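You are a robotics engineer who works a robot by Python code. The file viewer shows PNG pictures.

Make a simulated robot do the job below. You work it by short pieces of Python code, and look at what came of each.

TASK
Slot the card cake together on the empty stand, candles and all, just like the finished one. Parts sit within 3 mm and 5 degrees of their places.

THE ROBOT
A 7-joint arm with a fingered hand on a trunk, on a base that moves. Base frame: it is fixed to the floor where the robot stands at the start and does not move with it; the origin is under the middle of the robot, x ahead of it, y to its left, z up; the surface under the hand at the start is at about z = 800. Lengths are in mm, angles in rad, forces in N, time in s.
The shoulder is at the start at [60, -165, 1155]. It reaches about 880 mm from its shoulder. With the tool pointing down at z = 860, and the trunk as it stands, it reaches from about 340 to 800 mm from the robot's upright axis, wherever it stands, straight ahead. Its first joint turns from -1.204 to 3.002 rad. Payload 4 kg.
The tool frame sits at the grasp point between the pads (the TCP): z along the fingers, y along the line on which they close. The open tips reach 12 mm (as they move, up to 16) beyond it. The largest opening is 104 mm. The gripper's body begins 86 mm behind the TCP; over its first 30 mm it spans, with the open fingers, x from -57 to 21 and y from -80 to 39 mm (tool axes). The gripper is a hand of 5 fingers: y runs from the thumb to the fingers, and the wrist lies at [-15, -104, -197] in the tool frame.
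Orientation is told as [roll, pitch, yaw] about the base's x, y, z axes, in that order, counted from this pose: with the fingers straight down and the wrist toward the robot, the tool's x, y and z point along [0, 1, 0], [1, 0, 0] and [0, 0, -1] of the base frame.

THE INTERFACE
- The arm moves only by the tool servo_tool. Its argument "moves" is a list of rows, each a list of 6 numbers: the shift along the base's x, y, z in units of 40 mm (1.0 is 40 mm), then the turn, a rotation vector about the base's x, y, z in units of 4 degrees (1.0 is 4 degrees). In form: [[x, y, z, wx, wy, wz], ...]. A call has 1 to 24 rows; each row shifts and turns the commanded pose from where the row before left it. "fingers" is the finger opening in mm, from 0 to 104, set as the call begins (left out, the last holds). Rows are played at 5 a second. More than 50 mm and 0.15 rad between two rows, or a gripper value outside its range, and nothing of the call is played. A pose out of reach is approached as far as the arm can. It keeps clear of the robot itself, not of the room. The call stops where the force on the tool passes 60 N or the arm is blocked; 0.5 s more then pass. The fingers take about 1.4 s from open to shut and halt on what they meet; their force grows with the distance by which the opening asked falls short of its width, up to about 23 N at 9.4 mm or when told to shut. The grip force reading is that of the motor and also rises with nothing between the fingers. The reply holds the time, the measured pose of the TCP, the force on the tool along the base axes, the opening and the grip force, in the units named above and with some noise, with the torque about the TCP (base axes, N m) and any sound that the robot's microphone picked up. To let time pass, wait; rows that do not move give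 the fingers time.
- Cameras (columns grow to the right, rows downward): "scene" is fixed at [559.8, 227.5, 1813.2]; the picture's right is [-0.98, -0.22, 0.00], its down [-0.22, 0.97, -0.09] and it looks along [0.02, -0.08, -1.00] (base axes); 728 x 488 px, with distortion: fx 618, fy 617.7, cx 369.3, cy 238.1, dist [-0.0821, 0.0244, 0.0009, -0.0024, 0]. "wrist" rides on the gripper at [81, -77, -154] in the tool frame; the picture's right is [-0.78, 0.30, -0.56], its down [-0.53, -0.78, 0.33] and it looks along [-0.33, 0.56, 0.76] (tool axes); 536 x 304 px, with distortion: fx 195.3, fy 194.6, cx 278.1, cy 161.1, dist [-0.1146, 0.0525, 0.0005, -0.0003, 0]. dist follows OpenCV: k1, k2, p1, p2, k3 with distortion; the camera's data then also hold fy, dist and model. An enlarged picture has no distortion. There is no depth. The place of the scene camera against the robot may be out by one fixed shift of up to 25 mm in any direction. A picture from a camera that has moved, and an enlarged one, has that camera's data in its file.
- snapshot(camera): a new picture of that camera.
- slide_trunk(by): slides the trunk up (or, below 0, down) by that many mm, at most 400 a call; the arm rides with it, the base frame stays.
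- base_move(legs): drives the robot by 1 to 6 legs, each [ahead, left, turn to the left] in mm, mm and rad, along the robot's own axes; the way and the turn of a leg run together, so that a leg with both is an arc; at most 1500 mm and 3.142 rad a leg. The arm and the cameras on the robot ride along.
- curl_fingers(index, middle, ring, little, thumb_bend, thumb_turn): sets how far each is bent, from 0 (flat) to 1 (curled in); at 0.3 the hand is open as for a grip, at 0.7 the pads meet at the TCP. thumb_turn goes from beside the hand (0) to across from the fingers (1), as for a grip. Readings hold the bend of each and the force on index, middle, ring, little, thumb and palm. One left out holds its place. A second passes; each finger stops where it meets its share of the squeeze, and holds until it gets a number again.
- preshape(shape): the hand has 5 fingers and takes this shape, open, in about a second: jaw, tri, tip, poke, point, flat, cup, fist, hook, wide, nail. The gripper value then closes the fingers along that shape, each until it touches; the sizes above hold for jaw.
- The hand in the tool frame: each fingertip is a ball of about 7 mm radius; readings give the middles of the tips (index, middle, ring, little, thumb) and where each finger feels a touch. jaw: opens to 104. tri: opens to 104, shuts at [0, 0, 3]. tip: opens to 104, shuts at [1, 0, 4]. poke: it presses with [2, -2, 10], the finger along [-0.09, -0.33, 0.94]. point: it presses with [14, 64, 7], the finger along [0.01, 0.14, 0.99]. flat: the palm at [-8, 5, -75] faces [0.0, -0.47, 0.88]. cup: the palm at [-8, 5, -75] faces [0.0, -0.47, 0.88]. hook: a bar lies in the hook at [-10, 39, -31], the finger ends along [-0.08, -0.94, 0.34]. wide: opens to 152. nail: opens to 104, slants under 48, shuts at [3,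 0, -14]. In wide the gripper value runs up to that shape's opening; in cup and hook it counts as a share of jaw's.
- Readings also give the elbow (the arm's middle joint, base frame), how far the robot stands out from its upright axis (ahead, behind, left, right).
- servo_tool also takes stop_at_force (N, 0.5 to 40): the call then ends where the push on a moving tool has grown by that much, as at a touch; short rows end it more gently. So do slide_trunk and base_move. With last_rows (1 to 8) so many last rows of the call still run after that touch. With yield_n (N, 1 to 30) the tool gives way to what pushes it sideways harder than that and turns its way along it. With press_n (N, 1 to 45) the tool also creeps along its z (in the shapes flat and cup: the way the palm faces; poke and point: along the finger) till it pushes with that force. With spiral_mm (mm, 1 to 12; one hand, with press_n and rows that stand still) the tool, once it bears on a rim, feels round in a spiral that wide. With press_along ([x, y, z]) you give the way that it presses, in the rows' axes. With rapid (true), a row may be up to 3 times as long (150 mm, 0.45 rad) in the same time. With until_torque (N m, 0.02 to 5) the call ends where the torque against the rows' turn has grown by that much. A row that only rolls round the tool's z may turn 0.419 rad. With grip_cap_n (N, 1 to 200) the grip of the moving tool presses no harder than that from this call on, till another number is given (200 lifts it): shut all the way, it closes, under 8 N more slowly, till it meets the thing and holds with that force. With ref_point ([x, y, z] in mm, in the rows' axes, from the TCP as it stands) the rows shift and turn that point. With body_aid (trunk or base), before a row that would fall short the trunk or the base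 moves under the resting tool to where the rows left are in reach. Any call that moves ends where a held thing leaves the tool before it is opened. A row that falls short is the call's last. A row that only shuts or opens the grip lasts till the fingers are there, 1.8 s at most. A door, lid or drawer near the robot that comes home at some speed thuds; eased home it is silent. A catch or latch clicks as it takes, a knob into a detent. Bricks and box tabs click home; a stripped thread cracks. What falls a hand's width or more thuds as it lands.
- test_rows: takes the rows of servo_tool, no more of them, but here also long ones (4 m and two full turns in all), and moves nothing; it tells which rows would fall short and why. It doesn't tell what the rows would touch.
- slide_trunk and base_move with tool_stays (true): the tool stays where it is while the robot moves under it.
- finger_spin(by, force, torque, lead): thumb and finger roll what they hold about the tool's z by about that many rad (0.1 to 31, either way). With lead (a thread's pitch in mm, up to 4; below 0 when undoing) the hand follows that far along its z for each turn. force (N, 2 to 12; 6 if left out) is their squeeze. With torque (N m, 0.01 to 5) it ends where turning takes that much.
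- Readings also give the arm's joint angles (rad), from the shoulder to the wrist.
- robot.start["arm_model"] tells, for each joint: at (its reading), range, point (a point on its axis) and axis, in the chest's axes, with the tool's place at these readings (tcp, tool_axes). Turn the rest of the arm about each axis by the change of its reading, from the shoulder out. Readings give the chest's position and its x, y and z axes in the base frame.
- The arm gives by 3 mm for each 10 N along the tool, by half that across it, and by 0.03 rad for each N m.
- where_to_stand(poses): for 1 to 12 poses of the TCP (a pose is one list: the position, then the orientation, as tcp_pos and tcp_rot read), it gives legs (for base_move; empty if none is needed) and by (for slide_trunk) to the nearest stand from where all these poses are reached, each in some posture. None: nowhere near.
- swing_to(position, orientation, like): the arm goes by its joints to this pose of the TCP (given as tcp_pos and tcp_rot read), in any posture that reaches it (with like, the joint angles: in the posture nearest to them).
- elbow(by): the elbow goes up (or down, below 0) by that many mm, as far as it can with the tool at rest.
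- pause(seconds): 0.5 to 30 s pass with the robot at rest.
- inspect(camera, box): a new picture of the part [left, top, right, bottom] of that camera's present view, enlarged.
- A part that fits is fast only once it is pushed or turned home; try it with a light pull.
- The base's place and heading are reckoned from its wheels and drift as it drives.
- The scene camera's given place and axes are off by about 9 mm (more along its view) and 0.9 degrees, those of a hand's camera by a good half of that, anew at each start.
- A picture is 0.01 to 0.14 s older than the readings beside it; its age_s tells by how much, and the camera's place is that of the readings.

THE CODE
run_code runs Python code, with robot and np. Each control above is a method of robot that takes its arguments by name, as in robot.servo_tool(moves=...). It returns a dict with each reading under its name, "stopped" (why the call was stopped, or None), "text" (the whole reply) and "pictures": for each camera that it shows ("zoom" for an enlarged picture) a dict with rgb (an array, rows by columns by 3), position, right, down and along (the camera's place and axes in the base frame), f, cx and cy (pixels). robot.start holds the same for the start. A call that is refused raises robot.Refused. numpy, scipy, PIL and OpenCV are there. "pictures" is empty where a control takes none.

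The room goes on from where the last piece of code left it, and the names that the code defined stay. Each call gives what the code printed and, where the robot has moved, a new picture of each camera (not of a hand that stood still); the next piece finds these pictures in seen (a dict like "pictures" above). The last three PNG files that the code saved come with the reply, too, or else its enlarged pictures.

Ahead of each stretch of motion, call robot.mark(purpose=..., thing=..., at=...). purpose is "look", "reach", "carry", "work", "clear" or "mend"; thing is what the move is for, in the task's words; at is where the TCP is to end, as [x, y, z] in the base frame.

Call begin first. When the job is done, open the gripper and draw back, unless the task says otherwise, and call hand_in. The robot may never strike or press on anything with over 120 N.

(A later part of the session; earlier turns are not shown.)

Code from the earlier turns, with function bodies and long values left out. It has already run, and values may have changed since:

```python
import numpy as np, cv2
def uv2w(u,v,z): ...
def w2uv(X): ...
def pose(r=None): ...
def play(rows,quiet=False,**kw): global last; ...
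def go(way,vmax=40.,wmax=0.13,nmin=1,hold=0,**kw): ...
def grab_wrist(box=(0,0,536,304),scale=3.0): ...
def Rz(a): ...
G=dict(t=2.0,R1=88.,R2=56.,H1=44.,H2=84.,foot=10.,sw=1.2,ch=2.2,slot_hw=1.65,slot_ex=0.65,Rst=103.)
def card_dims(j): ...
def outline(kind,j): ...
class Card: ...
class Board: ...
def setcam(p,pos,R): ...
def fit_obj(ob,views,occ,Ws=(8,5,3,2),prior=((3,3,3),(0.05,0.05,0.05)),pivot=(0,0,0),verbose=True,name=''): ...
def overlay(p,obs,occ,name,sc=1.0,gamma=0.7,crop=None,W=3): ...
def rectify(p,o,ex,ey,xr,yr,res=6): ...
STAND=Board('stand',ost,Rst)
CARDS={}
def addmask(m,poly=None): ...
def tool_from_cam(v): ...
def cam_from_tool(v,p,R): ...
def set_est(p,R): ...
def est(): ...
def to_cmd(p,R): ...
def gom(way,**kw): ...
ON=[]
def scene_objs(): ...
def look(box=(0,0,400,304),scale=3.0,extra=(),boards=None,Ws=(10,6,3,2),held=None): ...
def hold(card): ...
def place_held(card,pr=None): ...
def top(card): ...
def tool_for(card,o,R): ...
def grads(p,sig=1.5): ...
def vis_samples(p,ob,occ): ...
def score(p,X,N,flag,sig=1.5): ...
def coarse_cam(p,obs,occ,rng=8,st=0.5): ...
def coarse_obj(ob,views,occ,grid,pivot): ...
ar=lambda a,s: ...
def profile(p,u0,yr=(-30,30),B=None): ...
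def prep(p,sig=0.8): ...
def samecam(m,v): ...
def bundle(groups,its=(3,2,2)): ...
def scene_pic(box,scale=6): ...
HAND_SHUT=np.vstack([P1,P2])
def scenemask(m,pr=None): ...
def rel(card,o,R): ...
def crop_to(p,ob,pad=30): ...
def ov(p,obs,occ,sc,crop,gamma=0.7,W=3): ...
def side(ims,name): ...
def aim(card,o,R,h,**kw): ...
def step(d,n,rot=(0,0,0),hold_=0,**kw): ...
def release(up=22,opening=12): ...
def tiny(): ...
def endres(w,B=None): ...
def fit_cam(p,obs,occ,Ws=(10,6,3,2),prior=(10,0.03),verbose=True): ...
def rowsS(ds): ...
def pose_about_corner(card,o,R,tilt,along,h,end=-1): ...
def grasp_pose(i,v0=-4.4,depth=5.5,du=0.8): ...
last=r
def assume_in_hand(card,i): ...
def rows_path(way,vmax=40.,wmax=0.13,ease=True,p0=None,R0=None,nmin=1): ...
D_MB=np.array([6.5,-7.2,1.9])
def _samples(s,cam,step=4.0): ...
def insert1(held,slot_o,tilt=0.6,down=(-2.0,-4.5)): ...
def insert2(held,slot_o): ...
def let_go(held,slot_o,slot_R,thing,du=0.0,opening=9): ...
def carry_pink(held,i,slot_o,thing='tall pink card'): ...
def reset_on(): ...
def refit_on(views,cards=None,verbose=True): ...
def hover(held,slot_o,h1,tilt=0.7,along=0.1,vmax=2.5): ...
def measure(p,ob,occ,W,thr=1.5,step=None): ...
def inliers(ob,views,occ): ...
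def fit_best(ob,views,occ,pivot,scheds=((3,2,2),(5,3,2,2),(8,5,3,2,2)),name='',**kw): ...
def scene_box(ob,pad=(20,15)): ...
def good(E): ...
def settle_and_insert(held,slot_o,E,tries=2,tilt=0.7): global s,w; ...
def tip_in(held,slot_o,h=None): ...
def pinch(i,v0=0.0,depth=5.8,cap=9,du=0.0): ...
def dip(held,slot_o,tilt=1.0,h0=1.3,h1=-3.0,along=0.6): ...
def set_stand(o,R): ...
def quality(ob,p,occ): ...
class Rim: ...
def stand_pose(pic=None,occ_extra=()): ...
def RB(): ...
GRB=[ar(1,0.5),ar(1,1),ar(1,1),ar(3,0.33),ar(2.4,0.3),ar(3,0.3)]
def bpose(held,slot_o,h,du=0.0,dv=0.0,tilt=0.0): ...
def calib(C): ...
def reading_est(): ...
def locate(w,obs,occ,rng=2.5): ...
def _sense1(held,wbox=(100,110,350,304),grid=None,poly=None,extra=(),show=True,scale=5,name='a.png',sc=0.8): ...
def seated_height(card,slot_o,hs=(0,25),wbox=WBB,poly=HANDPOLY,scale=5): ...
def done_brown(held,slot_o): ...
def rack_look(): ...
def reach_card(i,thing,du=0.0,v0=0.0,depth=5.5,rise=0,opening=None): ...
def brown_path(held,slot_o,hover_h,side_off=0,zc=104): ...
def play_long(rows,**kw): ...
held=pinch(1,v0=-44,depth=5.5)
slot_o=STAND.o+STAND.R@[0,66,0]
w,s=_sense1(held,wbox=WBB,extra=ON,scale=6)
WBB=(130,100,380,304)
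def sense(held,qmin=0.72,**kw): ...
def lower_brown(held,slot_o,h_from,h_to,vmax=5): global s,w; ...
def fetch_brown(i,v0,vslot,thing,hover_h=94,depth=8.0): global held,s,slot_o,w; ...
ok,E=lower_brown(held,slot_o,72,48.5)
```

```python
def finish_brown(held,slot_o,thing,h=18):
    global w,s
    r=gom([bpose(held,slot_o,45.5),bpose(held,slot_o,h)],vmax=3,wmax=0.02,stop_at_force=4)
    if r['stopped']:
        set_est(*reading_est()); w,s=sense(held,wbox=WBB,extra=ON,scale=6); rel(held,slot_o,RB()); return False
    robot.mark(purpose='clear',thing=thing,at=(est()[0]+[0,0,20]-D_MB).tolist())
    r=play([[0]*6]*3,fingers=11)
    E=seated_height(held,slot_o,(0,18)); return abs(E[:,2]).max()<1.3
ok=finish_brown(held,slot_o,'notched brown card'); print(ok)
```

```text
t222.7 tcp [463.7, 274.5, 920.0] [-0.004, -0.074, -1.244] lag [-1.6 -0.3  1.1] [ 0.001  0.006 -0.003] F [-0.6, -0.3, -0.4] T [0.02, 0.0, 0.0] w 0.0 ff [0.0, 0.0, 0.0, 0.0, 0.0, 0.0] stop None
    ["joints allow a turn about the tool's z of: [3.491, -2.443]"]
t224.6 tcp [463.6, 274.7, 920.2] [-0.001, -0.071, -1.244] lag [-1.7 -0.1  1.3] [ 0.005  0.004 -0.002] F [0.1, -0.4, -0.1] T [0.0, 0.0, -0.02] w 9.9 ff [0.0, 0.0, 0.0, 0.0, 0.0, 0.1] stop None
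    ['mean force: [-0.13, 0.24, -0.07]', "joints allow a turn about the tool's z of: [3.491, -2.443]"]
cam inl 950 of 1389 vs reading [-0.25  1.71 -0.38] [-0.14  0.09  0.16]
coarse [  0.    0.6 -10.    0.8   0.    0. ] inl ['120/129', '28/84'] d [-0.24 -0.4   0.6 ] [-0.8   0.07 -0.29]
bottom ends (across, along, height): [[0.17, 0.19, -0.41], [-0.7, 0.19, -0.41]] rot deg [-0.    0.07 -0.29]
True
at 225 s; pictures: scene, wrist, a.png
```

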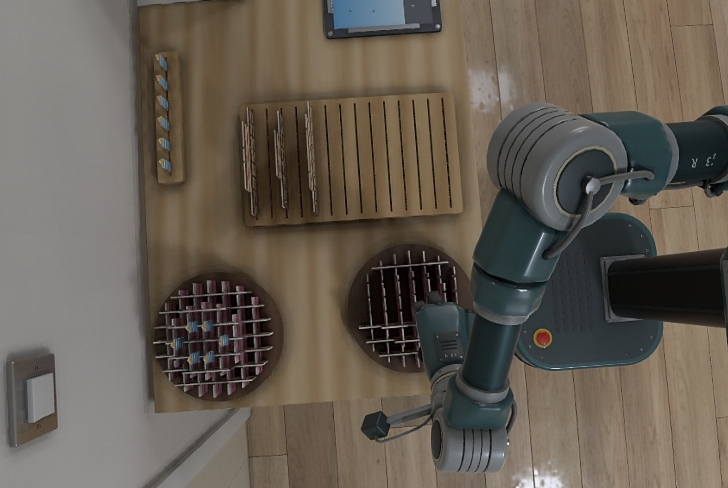

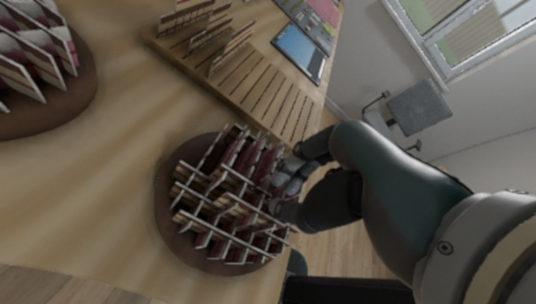

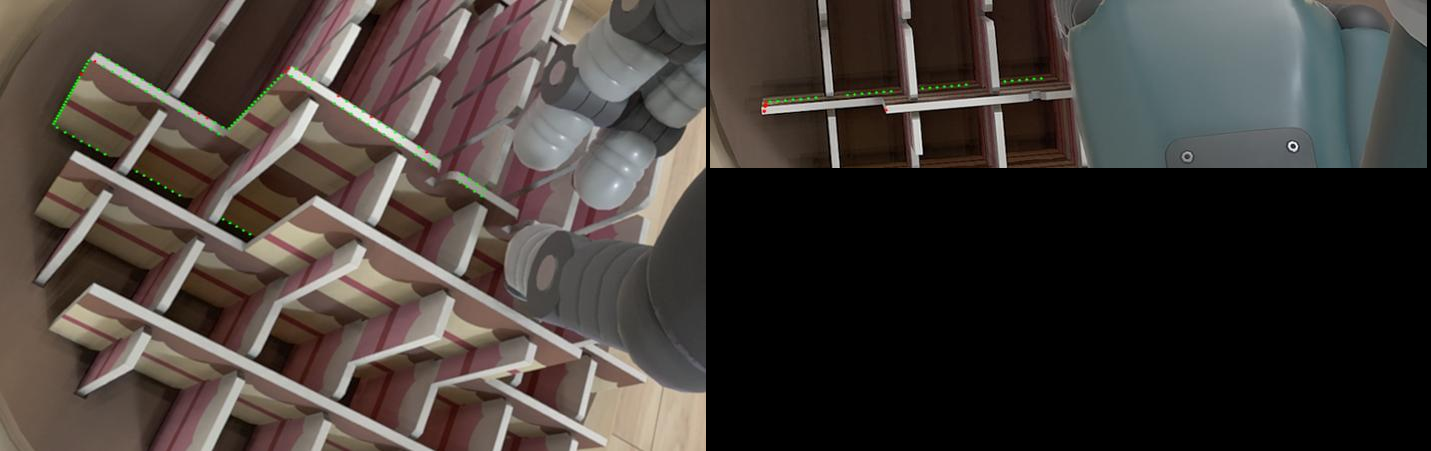

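```python
import inspect as _i
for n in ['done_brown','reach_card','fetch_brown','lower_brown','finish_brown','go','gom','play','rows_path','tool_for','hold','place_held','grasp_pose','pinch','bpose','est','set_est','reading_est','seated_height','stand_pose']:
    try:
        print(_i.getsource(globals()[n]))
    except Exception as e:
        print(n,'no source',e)
print(G)
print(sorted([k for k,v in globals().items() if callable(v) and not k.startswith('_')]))
tiny()
```

```text
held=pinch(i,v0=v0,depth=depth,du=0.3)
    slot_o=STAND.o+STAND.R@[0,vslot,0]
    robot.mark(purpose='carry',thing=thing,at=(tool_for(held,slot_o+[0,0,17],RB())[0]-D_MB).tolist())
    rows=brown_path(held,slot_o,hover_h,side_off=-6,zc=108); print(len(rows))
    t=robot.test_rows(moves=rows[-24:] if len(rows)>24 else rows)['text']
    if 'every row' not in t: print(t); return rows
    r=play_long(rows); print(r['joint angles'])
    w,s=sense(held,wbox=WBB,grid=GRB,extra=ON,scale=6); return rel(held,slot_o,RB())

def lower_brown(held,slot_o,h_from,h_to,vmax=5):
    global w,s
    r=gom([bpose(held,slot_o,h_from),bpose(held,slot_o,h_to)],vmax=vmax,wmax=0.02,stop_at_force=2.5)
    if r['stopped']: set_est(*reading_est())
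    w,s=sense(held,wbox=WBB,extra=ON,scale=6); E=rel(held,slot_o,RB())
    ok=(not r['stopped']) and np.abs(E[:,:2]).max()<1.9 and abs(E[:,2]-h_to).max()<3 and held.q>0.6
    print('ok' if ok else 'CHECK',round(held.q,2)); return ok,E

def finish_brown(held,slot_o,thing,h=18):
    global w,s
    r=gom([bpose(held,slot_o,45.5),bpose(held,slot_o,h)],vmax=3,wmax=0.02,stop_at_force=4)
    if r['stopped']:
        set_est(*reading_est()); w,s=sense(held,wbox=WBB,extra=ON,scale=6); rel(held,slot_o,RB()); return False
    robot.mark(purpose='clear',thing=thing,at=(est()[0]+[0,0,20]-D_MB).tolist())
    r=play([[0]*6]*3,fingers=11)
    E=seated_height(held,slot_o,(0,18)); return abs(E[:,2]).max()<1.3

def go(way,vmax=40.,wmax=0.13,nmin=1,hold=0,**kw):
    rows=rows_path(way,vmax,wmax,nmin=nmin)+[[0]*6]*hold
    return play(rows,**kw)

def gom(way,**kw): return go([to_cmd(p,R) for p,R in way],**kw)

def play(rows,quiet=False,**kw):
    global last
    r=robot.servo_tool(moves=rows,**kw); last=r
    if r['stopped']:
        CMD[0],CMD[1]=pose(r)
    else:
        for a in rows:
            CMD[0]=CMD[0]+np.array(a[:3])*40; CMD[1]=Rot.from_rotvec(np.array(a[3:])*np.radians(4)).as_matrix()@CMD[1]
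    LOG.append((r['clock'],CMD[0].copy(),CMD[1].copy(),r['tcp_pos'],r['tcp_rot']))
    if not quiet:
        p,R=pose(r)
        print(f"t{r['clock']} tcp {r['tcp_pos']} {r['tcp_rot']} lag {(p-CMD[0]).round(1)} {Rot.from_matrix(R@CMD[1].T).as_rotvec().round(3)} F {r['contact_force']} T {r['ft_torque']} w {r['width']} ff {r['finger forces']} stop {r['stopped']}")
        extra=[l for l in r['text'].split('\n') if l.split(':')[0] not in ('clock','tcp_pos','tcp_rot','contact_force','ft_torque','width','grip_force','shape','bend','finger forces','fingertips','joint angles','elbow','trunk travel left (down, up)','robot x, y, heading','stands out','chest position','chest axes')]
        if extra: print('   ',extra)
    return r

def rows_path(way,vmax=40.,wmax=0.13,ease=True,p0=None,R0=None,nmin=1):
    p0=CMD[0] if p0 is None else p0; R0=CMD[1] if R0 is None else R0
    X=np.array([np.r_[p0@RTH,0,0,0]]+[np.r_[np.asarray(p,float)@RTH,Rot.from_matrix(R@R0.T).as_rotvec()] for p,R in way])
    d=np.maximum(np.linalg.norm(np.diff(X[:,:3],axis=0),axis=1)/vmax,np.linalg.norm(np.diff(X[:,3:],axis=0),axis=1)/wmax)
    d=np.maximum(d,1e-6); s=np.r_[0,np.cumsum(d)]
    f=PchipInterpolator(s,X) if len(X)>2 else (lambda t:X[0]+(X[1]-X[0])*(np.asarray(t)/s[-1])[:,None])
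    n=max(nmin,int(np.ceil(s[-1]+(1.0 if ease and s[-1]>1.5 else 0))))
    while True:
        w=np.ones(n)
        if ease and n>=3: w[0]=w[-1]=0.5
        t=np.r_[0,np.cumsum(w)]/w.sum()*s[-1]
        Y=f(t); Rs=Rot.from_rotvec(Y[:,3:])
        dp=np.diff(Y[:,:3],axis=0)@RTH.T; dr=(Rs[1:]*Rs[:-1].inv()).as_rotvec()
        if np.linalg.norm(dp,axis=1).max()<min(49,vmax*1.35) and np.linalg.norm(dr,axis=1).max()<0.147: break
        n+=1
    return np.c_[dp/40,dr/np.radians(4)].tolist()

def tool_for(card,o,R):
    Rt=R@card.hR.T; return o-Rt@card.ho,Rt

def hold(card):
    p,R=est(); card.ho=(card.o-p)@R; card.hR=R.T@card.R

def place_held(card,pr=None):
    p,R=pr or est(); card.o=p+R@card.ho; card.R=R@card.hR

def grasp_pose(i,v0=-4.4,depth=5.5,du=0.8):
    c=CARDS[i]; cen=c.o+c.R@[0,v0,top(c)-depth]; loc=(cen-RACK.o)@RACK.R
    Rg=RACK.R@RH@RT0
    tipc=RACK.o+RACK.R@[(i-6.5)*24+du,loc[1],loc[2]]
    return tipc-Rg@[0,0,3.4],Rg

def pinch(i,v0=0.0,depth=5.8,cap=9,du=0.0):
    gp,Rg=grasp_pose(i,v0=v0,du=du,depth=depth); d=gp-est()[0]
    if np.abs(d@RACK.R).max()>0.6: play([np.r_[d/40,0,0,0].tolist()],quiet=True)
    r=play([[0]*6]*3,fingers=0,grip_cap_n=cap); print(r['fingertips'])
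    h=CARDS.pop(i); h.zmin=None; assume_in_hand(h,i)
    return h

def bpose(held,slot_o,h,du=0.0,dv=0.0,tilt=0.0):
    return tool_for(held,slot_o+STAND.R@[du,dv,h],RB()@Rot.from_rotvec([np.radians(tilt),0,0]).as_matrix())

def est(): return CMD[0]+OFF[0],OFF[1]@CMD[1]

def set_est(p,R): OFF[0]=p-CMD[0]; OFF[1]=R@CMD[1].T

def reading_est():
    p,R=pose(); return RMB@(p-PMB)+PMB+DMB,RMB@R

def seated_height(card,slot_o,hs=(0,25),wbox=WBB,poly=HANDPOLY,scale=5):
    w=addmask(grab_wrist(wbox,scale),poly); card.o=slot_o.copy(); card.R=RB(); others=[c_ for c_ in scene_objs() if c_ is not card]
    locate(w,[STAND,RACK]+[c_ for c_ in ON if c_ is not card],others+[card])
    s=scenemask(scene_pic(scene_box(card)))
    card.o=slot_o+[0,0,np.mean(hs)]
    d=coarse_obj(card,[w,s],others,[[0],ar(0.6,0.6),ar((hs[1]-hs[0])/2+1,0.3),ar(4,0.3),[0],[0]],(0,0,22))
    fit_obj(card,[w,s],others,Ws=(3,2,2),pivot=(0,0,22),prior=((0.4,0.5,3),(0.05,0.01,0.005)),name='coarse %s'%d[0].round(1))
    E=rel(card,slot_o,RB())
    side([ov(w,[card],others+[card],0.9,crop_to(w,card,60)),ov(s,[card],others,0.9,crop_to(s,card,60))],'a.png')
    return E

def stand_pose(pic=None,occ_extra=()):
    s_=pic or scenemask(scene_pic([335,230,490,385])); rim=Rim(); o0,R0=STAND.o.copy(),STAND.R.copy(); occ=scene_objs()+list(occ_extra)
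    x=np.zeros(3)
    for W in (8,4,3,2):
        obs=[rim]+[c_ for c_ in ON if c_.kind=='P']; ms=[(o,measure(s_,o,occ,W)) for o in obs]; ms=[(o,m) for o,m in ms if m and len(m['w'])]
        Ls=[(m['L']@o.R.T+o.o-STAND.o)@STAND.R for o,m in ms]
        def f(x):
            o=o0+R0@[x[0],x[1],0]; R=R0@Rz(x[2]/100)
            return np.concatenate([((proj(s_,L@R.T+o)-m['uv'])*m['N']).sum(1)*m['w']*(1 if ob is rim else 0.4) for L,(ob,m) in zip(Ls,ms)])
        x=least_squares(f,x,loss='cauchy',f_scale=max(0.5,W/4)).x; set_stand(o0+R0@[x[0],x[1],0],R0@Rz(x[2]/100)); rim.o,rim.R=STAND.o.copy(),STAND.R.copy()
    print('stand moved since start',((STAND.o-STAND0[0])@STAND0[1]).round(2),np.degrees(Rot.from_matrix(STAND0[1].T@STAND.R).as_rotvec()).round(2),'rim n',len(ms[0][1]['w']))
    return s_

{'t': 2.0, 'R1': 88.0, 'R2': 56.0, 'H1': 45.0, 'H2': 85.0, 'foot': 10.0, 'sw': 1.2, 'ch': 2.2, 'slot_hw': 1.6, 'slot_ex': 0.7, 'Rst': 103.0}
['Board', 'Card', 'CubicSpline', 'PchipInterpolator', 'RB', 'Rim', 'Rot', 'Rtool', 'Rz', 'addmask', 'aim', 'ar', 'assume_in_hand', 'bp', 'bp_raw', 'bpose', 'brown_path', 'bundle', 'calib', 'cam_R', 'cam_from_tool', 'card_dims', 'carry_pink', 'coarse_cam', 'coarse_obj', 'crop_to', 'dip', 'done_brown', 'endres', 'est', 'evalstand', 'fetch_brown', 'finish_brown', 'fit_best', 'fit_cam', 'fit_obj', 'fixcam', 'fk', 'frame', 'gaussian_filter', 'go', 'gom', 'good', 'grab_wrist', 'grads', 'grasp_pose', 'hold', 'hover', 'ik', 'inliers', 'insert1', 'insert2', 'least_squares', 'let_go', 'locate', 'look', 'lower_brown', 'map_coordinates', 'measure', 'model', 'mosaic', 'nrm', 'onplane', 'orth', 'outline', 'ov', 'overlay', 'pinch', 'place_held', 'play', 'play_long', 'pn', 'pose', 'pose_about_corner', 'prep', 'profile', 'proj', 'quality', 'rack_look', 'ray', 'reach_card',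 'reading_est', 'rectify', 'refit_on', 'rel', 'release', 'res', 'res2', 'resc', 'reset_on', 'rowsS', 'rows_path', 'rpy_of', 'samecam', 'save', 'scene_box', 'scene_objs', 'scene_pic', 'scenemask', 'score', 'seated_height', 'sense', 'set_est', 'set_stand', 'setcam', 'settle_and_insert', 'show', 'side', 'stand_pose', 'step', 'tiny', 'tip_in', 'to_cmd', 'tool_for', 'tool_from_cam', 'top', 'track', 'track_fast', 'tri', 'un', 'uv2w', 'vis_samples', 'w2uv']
at 225 s; pictures: a.png
```

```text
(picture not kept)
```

```python
import linecache
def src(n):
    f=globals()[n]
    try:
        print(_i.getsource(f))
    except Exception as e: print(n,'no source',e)
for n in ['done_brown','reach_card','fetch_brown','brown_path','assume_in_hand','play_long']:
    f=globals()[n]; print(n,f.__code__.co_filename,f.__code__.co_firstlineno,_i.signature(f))
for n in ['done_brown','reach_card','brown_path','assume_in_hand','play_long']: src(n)
tiny()
```

```text
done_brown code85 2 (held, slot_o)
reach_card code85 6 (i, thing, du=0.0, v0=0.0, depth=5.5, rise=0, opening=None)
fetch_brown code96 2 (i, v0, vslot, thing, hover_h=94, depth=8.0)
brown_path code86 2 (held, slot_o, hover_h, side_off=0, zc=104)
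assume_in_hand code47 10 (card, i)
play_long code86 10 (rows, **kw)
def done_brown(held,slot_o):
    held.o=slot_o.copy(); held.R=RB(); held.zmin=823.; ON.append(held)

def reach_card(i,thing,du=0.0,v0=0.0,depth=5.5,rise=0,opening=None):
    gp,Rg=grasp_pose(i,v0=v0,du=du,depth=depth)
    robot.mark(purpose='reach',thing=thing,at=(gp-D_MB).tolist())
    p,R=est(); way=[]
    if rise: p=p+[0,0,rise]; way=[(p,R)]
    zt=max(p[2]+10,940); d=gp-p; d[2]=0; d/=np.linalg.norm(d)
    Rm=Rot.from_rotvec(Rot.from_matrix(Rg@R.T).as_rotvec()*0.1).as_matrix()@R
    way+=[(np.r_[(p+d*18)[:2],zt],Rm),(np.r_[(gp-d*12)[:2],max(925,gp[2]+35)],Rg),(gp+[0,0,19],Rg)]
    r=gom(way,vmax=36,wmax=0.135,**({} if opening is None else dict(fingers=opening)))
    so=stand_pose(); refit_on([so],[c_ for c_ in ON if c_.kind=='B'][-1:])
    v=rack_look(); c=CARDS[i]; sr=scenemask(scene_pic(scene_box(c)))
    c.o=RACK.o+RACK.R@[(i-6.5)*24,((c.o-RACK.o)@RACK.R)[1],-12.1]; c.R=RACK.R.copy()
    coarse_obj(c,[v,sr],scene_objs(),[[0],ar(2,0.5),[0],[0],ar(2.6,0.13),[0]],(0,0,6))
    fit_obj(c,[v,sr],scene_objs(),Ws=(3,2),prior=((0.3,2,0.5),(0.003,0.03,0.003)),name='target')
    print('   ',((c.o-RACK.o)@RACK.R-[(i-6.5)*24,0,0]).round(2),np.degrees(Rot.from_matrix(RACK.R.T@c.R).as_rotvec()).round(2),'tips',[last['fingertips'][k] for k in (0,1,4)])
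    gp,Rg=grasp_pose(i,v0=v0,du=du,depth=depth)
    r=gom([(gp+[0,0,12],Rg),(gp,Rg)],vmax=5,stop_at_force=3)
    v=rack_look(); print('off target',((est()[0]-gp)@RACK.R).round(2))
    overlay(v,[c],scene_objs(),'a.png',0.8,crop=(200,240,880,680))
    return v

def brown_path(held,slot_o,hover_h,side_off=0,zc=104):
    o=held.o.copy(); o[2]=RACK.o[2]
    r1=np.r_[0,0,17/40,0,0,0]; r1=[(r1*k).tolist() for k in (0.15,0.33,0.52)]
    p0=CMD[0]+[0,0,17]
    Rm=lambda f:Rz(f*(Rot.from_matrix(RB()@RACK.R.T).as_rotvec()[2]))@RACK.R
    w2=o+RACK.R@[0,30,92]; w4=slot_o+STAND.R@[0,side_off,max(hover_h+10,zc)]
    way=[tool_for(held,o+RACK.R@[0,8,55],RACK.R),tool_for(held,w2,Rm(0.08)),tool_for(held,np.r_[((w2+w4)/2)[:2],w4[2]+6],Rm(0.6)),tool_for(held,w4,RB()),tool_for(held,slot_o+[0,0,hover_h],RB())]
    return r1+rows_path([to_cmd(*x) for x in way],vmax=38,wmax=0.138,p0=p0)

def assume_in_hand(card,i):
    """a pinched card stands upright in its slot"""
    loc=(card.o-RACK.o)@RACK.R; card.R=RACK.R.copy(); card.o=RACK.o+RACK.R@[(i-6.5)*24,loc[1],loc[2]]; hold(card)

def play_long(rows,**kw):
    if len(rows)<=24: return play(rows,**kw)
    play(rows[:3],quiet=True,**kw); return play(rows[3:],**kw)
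at 225 s; pictures: a.png
```

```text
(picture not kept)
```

```python
done_brown(held,slot_o)
print({i:(c.kind,getattr(c,'k',None)) for i,c in CARDS.items()}, len(ON))
v=reach_card(9,'middle brown card',v0=0,du=1.8,depth=7.5,rise=15,opening=11)
```

```text
{9: ('B', None), 11: ('B', None), 13: ('B', None)} 11
t228.9 tcp [691.0, 60.0, 905.8] [-0.011, -0.081, 0.29] lag [-0.8 -0.5  0.3] [-0.007  0.001 -0.001] F [0.0, 0.7, 0.6] T [0.0, -0.02, 0.01] w 10.0 ff [0.1, 0.0, 0.0, 0.1, 0.0, 0.0] stop None
    ["joints allow a turn about the tool's z of: [2.793, -0.349]"]
stand moved since start [0.71 0.25 0.  ] [ 0.    0.   -0.75] rim n 176
  B [ 0.16 21.65  0.19] [ 0.06 -0.04 -0.06]
cam inl 777 of 821 vs reading [ 0.26 -0.72 -0.49] [ 0.02  0.06 -0.1 ]
target inl ['107/109', '99/99'] d [ 0.33  0.03 -0.12] [ 0.01 -0.32 -0.02]
    [  0.12  -0.32 -12.23] [ 0.01  1.63 -0.02] tips [[9.1, 12.1, 4.2], [-9.4, 13.3, 3.3], [0.4, -12.4, 2.8]]
t230.3 tcp [689.6, 63.9, 887.3] [0.0, -0.08, 0.289] lag [-0.8  0.  -0.6] [-0.006  0.001 -0.005] F [-0.1, 0.6, 0.5] T [0.0, -0.02, 0.01] w 10.0 ff [0.1, 0.0, 0.1, 0.0, 0.0, 0.0] stop None
    ["joints allow a turn about the tool's z of: [2.793, -0.349]"]
cam inl 713 of 760 vs reading [ 0.5  -0.79  1.18] [ 0.    0.03 -0.09]
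off target [0.34 0.47 0.73]
at 230 s; pictures: scene, wrist, a.png
```

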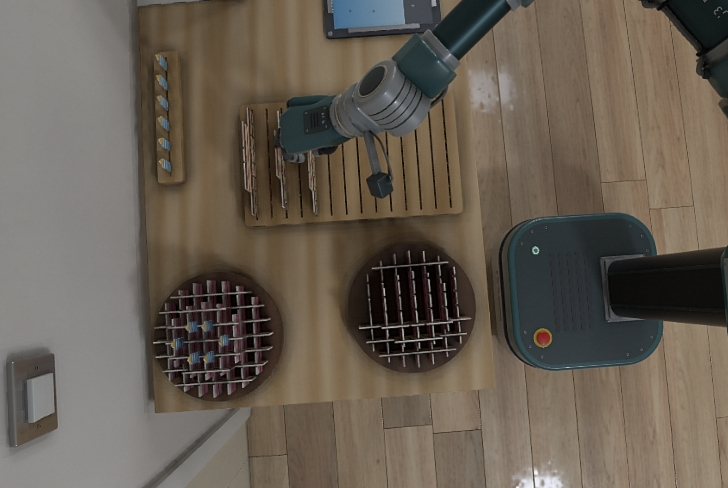

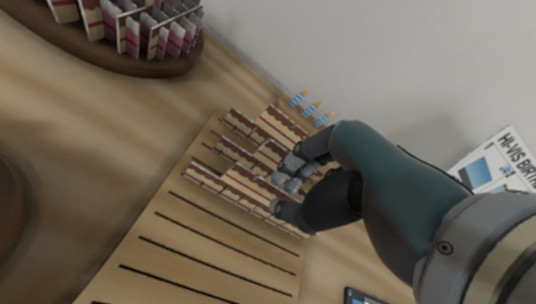

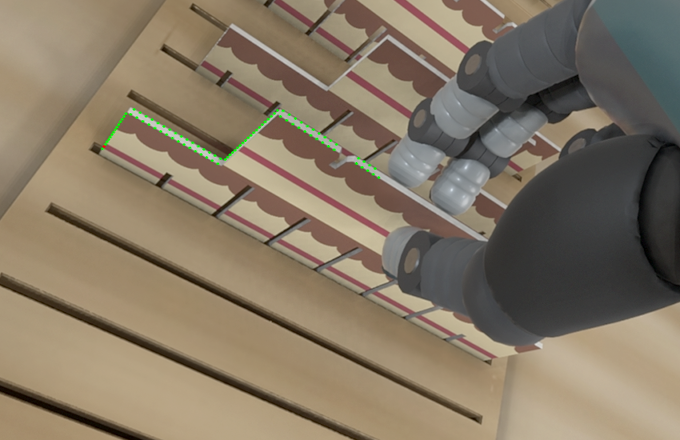

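```python
E=fetch_brown(9,0,0,'middle brown card'); print(held.q)
```

```text
t232.2 tcp [689.0, 63.1, 886.5] [0.0, -0.08, 0.289] lag [ 0.2  0.2 -0.2] [-0.006  0.001 -0.005] F [1.0, -0.3, 0.7] T [-0.01, -0.01, 0.03] w 0.2 ff [3.9, 3.8, 0.1, 0.0, 7.9, 0.1] stop None
    ['mean force: [0.1, 0.09, 0.11]', 'touch: [[9.5, 0.5, 3.2], [-9.1, 1.3, 2.6], -, -, [-0.8, 0.0, 2.1]]', "joints allow a turn about the tool's z of: [2.793, -0.349]"]
[[9.3, 6.3, 4.2], [-8.2, 6.5, 3.4], [-25.1, -7.4, -61.2], [-36.5, -8.2, -67.0], [0.2, -6.2, 2.3]]
21
t236.9 tcp [484.0, 259.2, 995.7] [-0.001, -0.076, -1.258] lag [ 0.6 -0.4  0.5] [-0.003  0.006 -0.001] F [0.2, 0.0, 0.5] T [-0.02, 0.03, -0.01] w 0.1 ff [4.0, 3.8, 0.1, 0.0, 7.8, 0.1] stop None
    ['touch: [[8.9, 1.1, 2.9], [-9.2, 1.0, 2.9], -, -, [1.0, -1.0, 2.6]]', "joints allow a turn about the tool's z of: [3.665, -2.618]"]
[2.011, 0.072, -2.023, 1.552, -1.307, 1.894, -0.302]
cam inl 1135 of 1768 vs reading [0.08 0.86 0.  ] [-0.03 -0.08  0.02]
 coarse [ 0.5  0.   1.  -0.4  0.9 -1.2] inl ['196/211', '70/100'] d [ 0.37  0.08 -0.51] [0.03 0.16 0.03]
 in hand: tcp in card [-0.89 -0.13 79.86] rot [-0.42  5.57 -0.97]
bottom ends (across, along, height): [[-0.76, 1.4, 94.19], [-3.38, 1.43, 95.47]] rot deg [-0.41  1.24 -0.86]
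0.9289099526066351
at 237 s; pictures: scene, wrist, a.png
```

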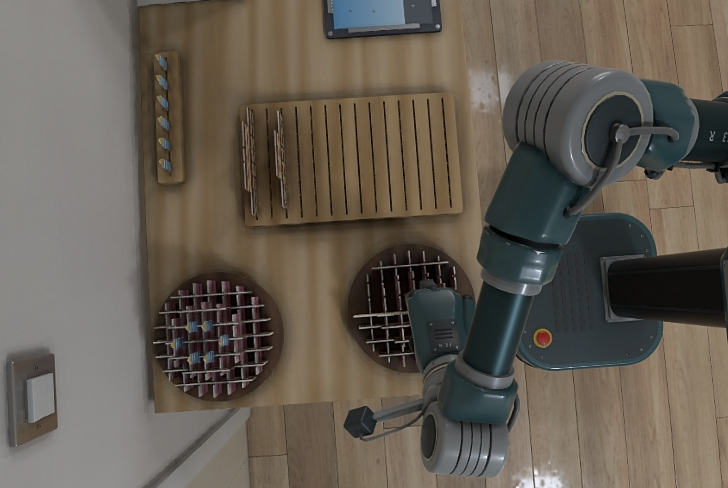

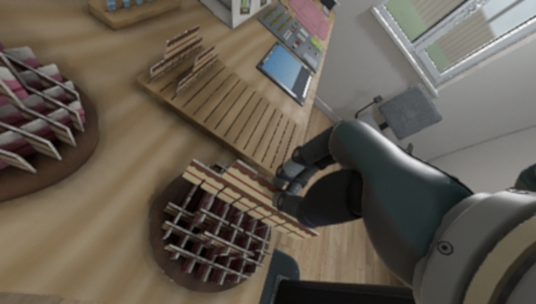

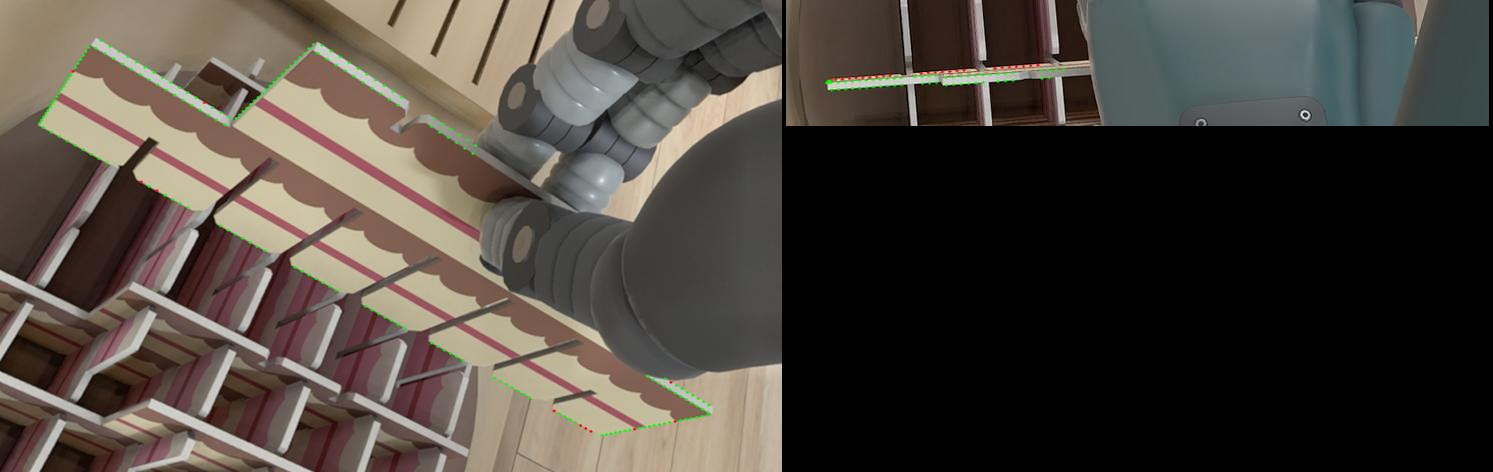

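```python
ok,E=lower_brown(held,slot_o,90,78,vmax=3)
if ok: ok,E=lower_brown(held,slot_o,72,48.5)
```

```text
t239.0 tcp [480.5, 259.1, 980.0] [0.007, -0.092, -1.249] lag [-1.1  0.5  1.7] [ 0.003  0.006 -0.006] F [0.4, 0.1, -0.3] T [-0.01, 0.04, -0.03] w 0.0 ff [2.8, 3.2, 0.0, 0.0, 5.9, 0.1] stop None
    ['touch: [[7.8, 1.5, 3.4], [-6.9, 1.7, 6.0], -, -, [0.1, 0.2, 1.9]]', "joints allow a turn about the tool's z of: [3.665, -2.618]"]
cam inl 1042 of 1738 vs reading [ 0.82 -0.38 -0.35] [ 0.   -0.    0.01]
 card inl ['166/200', '116/118'] d [ 0.82 -0.12 -0.66] [3.61 0.4  0.05]
 in hand: tcp in card [-1.73  0.26 80.49] rot [ 3.19  5.94 -1.1 ]
bottom ends (across, along, height): [[0.16, 3.83, 83.78], [-0.75, 4.18, 72.77]] rot deg [ 3.59  0.75 -0.27]
CHECK 0.83
at 239 s; pictures: scene, wrist, a.png
```

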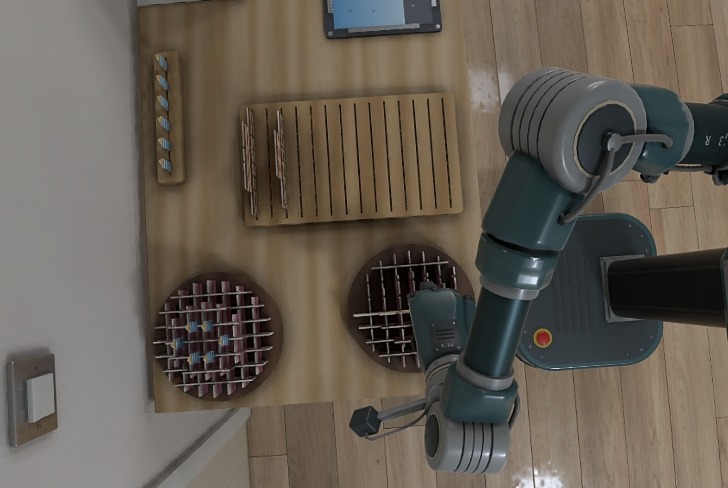

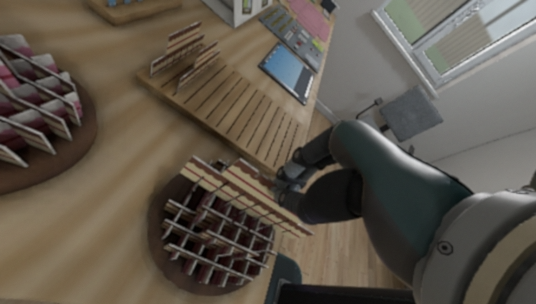

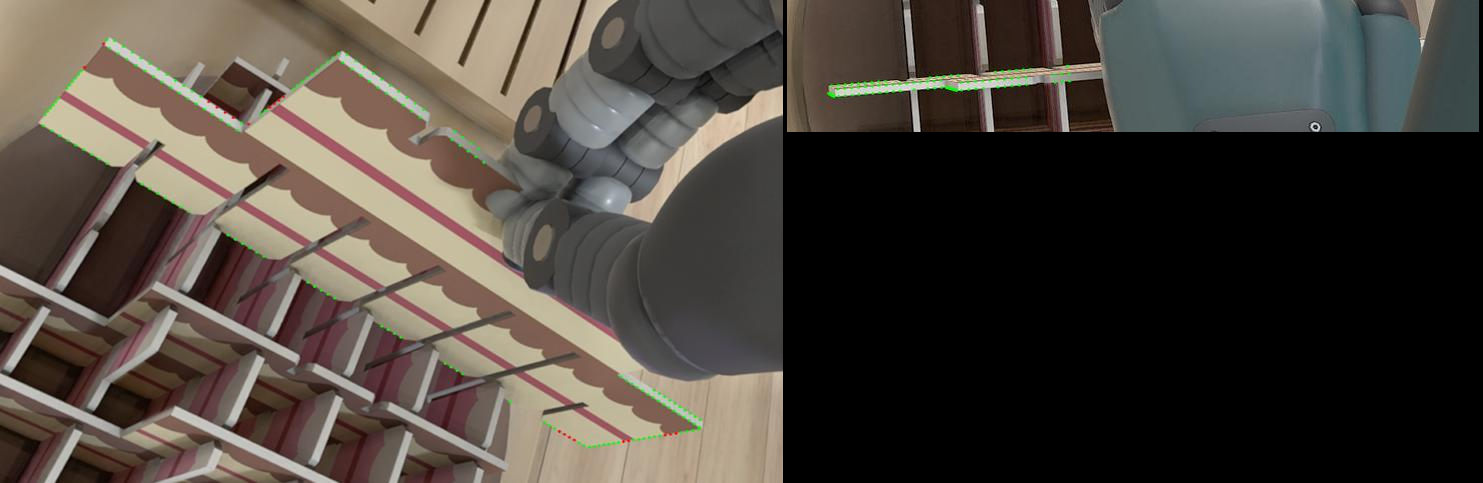

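```python
z=robot.inspect(camera='wrist',box=[255,150,345,215])
from PIL import Image
im=z['pictures']['zoom']['rgb']; print(im.shape); Image.fromarray(im).save('a.png'); print(last['fingertips'],last['bend'])
```

```text
(306, 536, 3)
[[8.1, 3.6, 3.1], [-7.3, 3.5, 3.3], [-24.6, -4.9, -66.5], [-37.6, -5.9, -69.6], [-0.3, -2.1, 2.6]] [0.71, 0.71, 1.0, 1.0, 0.71, 1.0]
at 239 s; pictures: a.png
```

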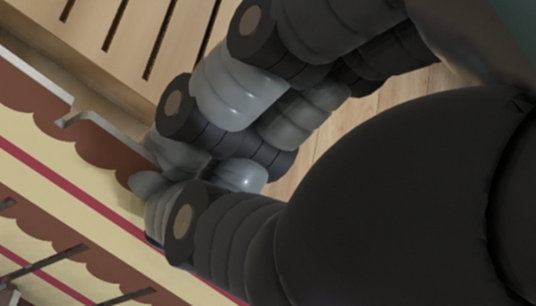

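```python
ok,E=lower_brown(held,slot_o,73,50,vmax=4); print(last['fingertips'])
```

```text
t241.6 tcp [481.5, 260.5, 951.3] [-0.053, -0.105, -1.237] lag [-0.8  0.8  1.1] [ 0.003  0.003 -0.005] F [-0.4, 0.1, -0.1] T [-0.03, -0.02, 0.0] w 0.0 ff [3.2, 3.3, 0.1, 0.0, 6.3, 0.1] stop None
    ['touch: [[8.2, 3.6, 3.0], [-7.3, 2.0, 4.7], -, -, [0.5, 1.0, 1.3]]', "joints allow a turn about the tool's z of: [3.665, -2.443]"]
cam inl 887 of 1655 vs reading [ 0.09 -0.26 -0.01] [-0.04  0.03  0.09]
 card inl ['114/177', '81/117'] d [ 0.61 -0.47 -3.06] [ 3.51  0.2  -0.67]
 in hand: tcp in card [-2.38  1.11 83.49] rot [ 6.66  6.13 -1.95]
cam inl 883 of 1654 vs reading [ 0.09 -0.26 -0.02] [-0.04  0.03  0.08]
 coarse [-0.6  0.8 -0.8  1.8  0.2 -1.8] inl ['138/178', '110/119'] d [ 1.08 -0.17 -1.9 ] [1.49 0.08 0.95]
 in hand: tcp in card [-2.23 -0.06 83.22] rot [ 6.39  6.23 -2.07]
bottom ends (across, along, height): [[0.79, 4.66, 52.4], [-1.22, 4.98, 41.99]] rot deg [ 3.39  0.22 -0.65]
CHECK 0.78
[[7.8, 5.2, 3.4], [-7.6, 5.4, 4.9], [-24.6, -4.9, -66.5], [-37.6, -5.9, -69.6], [1.2, -2.1, 0.4]]
at 242 s; pictures: scene, wrist, a.png
```

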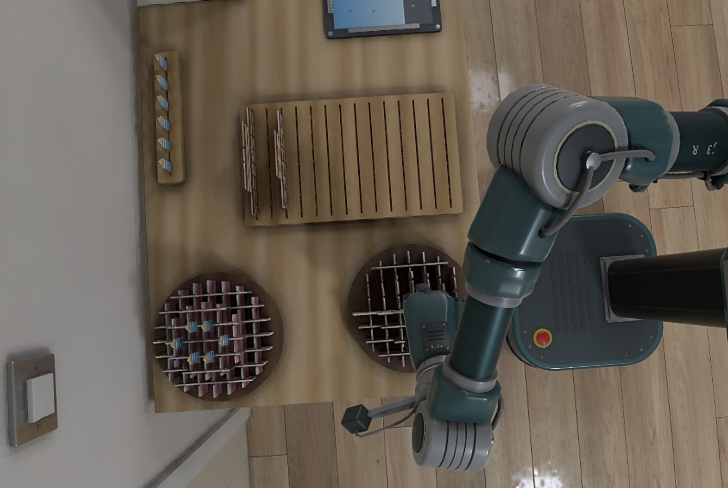

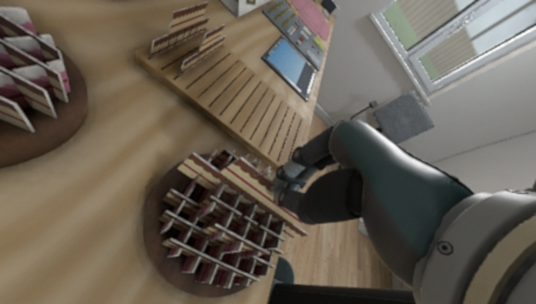

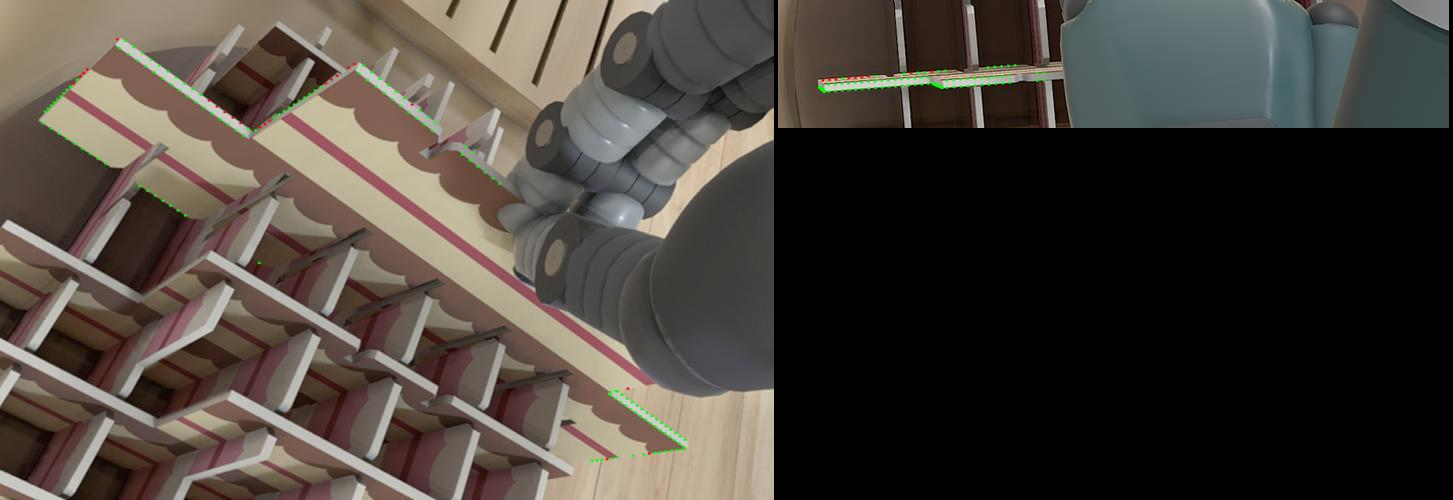

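```python
d=-4.8*RB()[:,1]+0.2*RB()[:,0]
r=play([np.r_[d/2/40,0,0,0].tolist()]*2)
w,s=sense(held,wbox=WBB,extra=ON,scale=6); E=rel(held,slot_o,RB()); print(held.q,last['fingertips'])
```

```text
t242.3 tcp [477.7, 257.8, 951.2] [-0.053, -0.105, -1.237] lag [-0.1 -0.2  1. ] [ 0.003  0.003 -0.005] F [-0.4, -0.6, 1.0] T [-0.06, -0.02, 0.0] w 0.0 ff [3.4, 3.5, 0.1, 0.0, 6.7, 0.1] stop None
    ['touch: [[8.1, 3.5, 2.3], [-7.6, 2.7, 5.6], -, -, [0.9, 1.2, 1.4]]', "joints allow a turn about the tool's z of: [3.665, -2.618]"]
cam inl 948 of 1653 vs reading [ 0.38  1.22 -0.14] [-0.07  0.03  0.08]
 card inl ['152/181', '120/120'] d [ 0.03 -0.04  0.12] [0.88 0.02 0.02]
 in hand: tcp in card [-2.26  0.02 83.09] rot [ 7.27  6.23 -2.1 ]
bottom ends (across, along, height): [[0.76, 1.59, 53.72], [-1.21, 2.09, 40.64]] rot deg [ 4.26  0.2  -0.64]
0.8397790055248618 [[7.8, 5.2, 3.4], [-7.6, 5.4, 4.9], [-24.6, -4.9, -66.5], [-37.6, -5.9, -69.6], [1.2, -2.1, 0.4]]
at 242 s; pictures: scene, wrist, a.png
```

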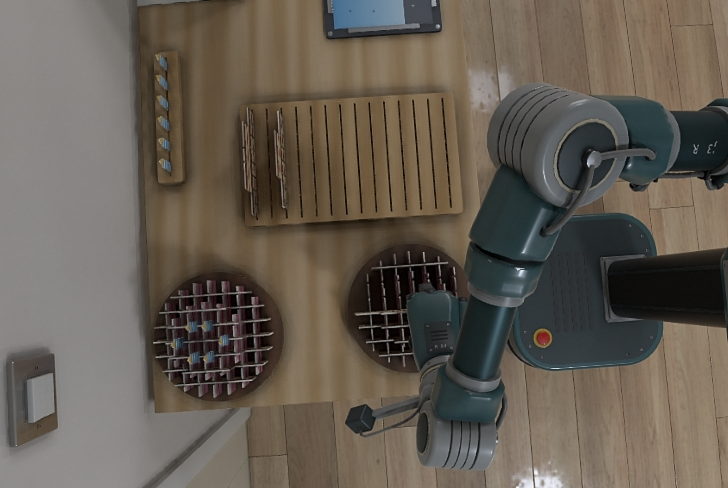

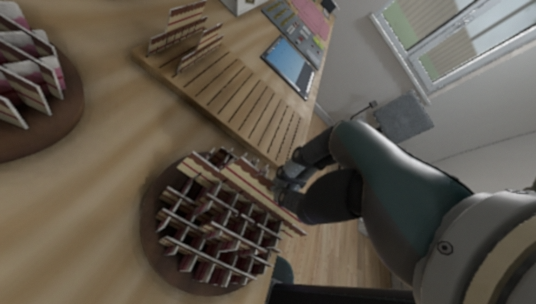

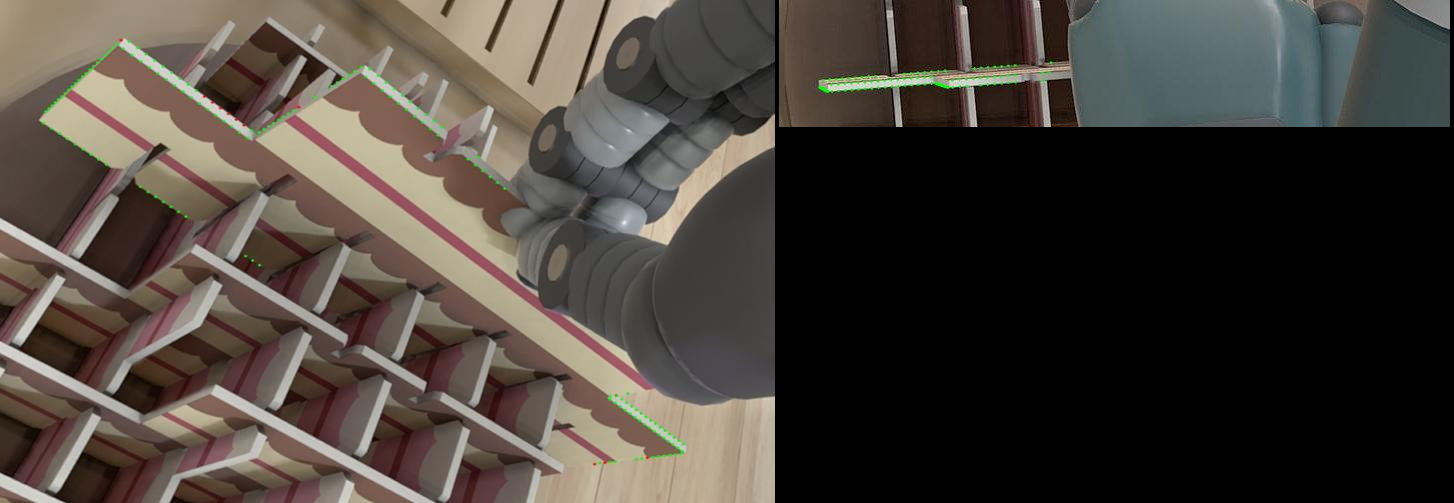

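```python
p,R=est(); Y=RB()[:,1]; Z=np.array([0,0,1.])
Rn=Rz(np.radians(0.5))@R
way=[(p-1.2*Y-2*Z,R),(p-1.0*Y-7*Z,Rn),(p+1.0*Y-12*Z,Rn),(p+4.0*Y-20*Z,Rn),(p+4.4*Y-27*Z,Rn)]
r=gom(way,vmax=3,wmax=0.02,stop_at_force=3)
if r['stopped']: set_est(*reading_est())
print(last['fingertips'])
w,s=sense(held,wbox=WBB,extra=ON,scale=6); E=rel(held,slot_o,RB()); print(held.q)
```

```text
t245.1 tcp [481.6, 259.2, 923.7] [-0.054, -0.105, -1.228] lag [-0.4 -0.2  0.5] [ 0.002  0.004 -0.005] F [-0.1, -0.2, -0.6] T [0.01, 0.0, 0.03] w 0.0 ff [0.0, 0.0, 0.1, 0.0, 0.1, 0.1] stop None
    ["joints allow a turn about the tool's z of: [3.665, -2.443]"]
[[7.5, 3.4, 4.3], [-8.8, 1.6, 2.1], [-24.6, -4.9, -66.5], [-37.6, -5.9, -69.6], [0.7, 0.8, -0.3]]
cam inl 961 of 1599 vs reading [ 0.25  0.64 -0.44] [-0.01  0.08 -0.04]
 card inl ['37/155', '75/113'] d [0.28 0.02 2.48] [-4.17  0.83 -0.05]
 in hand: tcp in card [-2.55 -0.07 80.62] rot [ 3.12  7.13 -1.87]
cam inl 960 of 1599 vs reading [ 0.24  0.64 -0.45] [-0.01  0.08 -0.04]
 coarse [ 0.6 -0.8 -0.8 -3.8 -0.2  0.2] inl ['28/154', '101/112'] d [-0.29  0.67  0.52] [-0.87 -0.07 -0.22]
 in hand: tcp in card [-2.54 -0.18 83.45] rot [ 2.65  5.98 -1.83]
bottom ends (across, along, height): [[1.13, -0.82, 18.09], [0.46, -0.81, 19.5]] rot deg [-0.46 -0.05 -0.22]
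0.18181818181818182
at 245 s; pictures: scene, wrist, a.png
```

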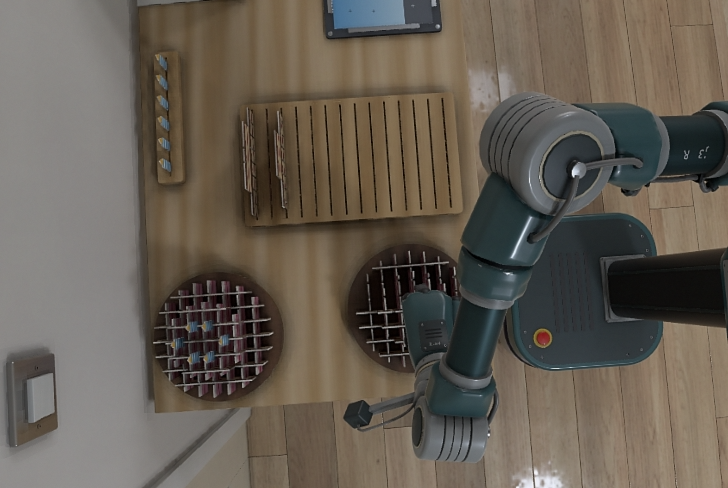

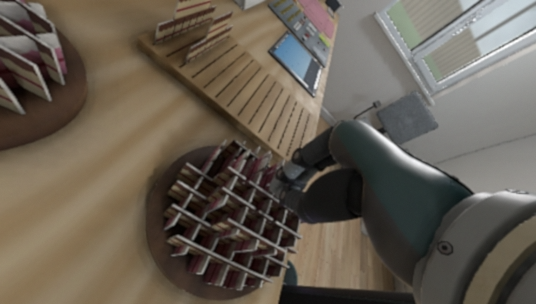

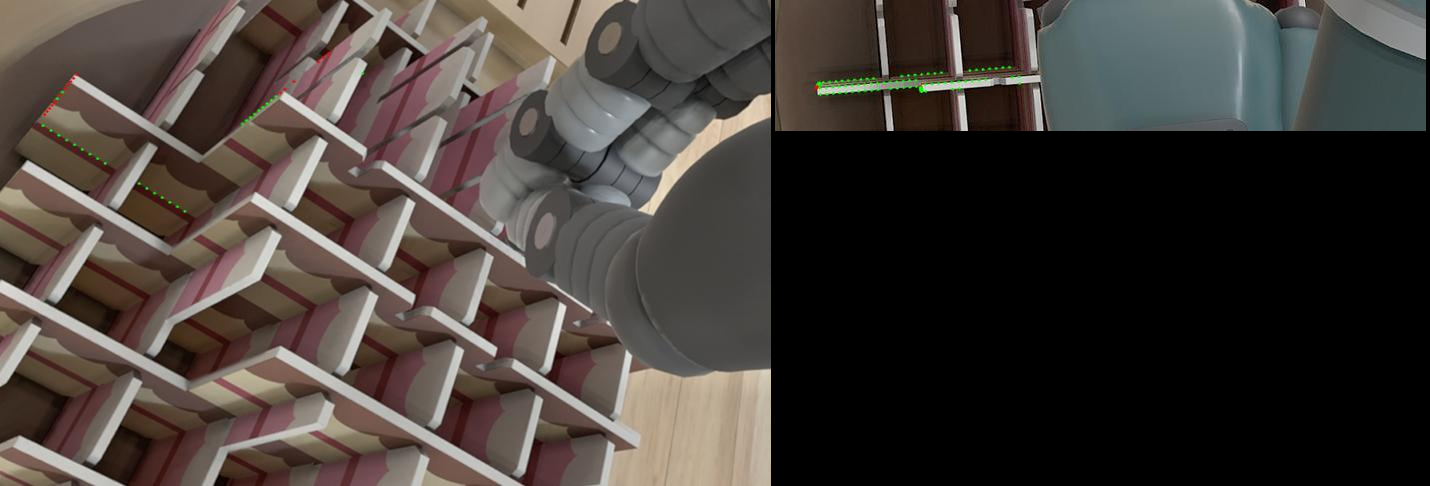

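```python
E=seated_height(held,slot_o,(0,18),poly=HAND_SHUT); print(E)
```

```text
cam inl 1093 of 1765 vs reading [ 0.2   0.64 -0.5 ] [-0.03  0.09 -0.05]
coarse [ 0.   0.  -9.4 -0.1  0.   0. ] inl ['103/113', '96/98'] d [ 0.14 -0.33  0.17] [-0.02 -0.1  -0.16]
bottom ends (across, along, height): [[0.44, -0.38, -0.41], [-0.07, -0.37, -0.04]] rot deg [-0.12 -0.1  -0.16]
[[ 0.437 -0.375 -0.411]
 [-0.068 -0.374 -0.044]]
at 245 s; pictures: a.png
```

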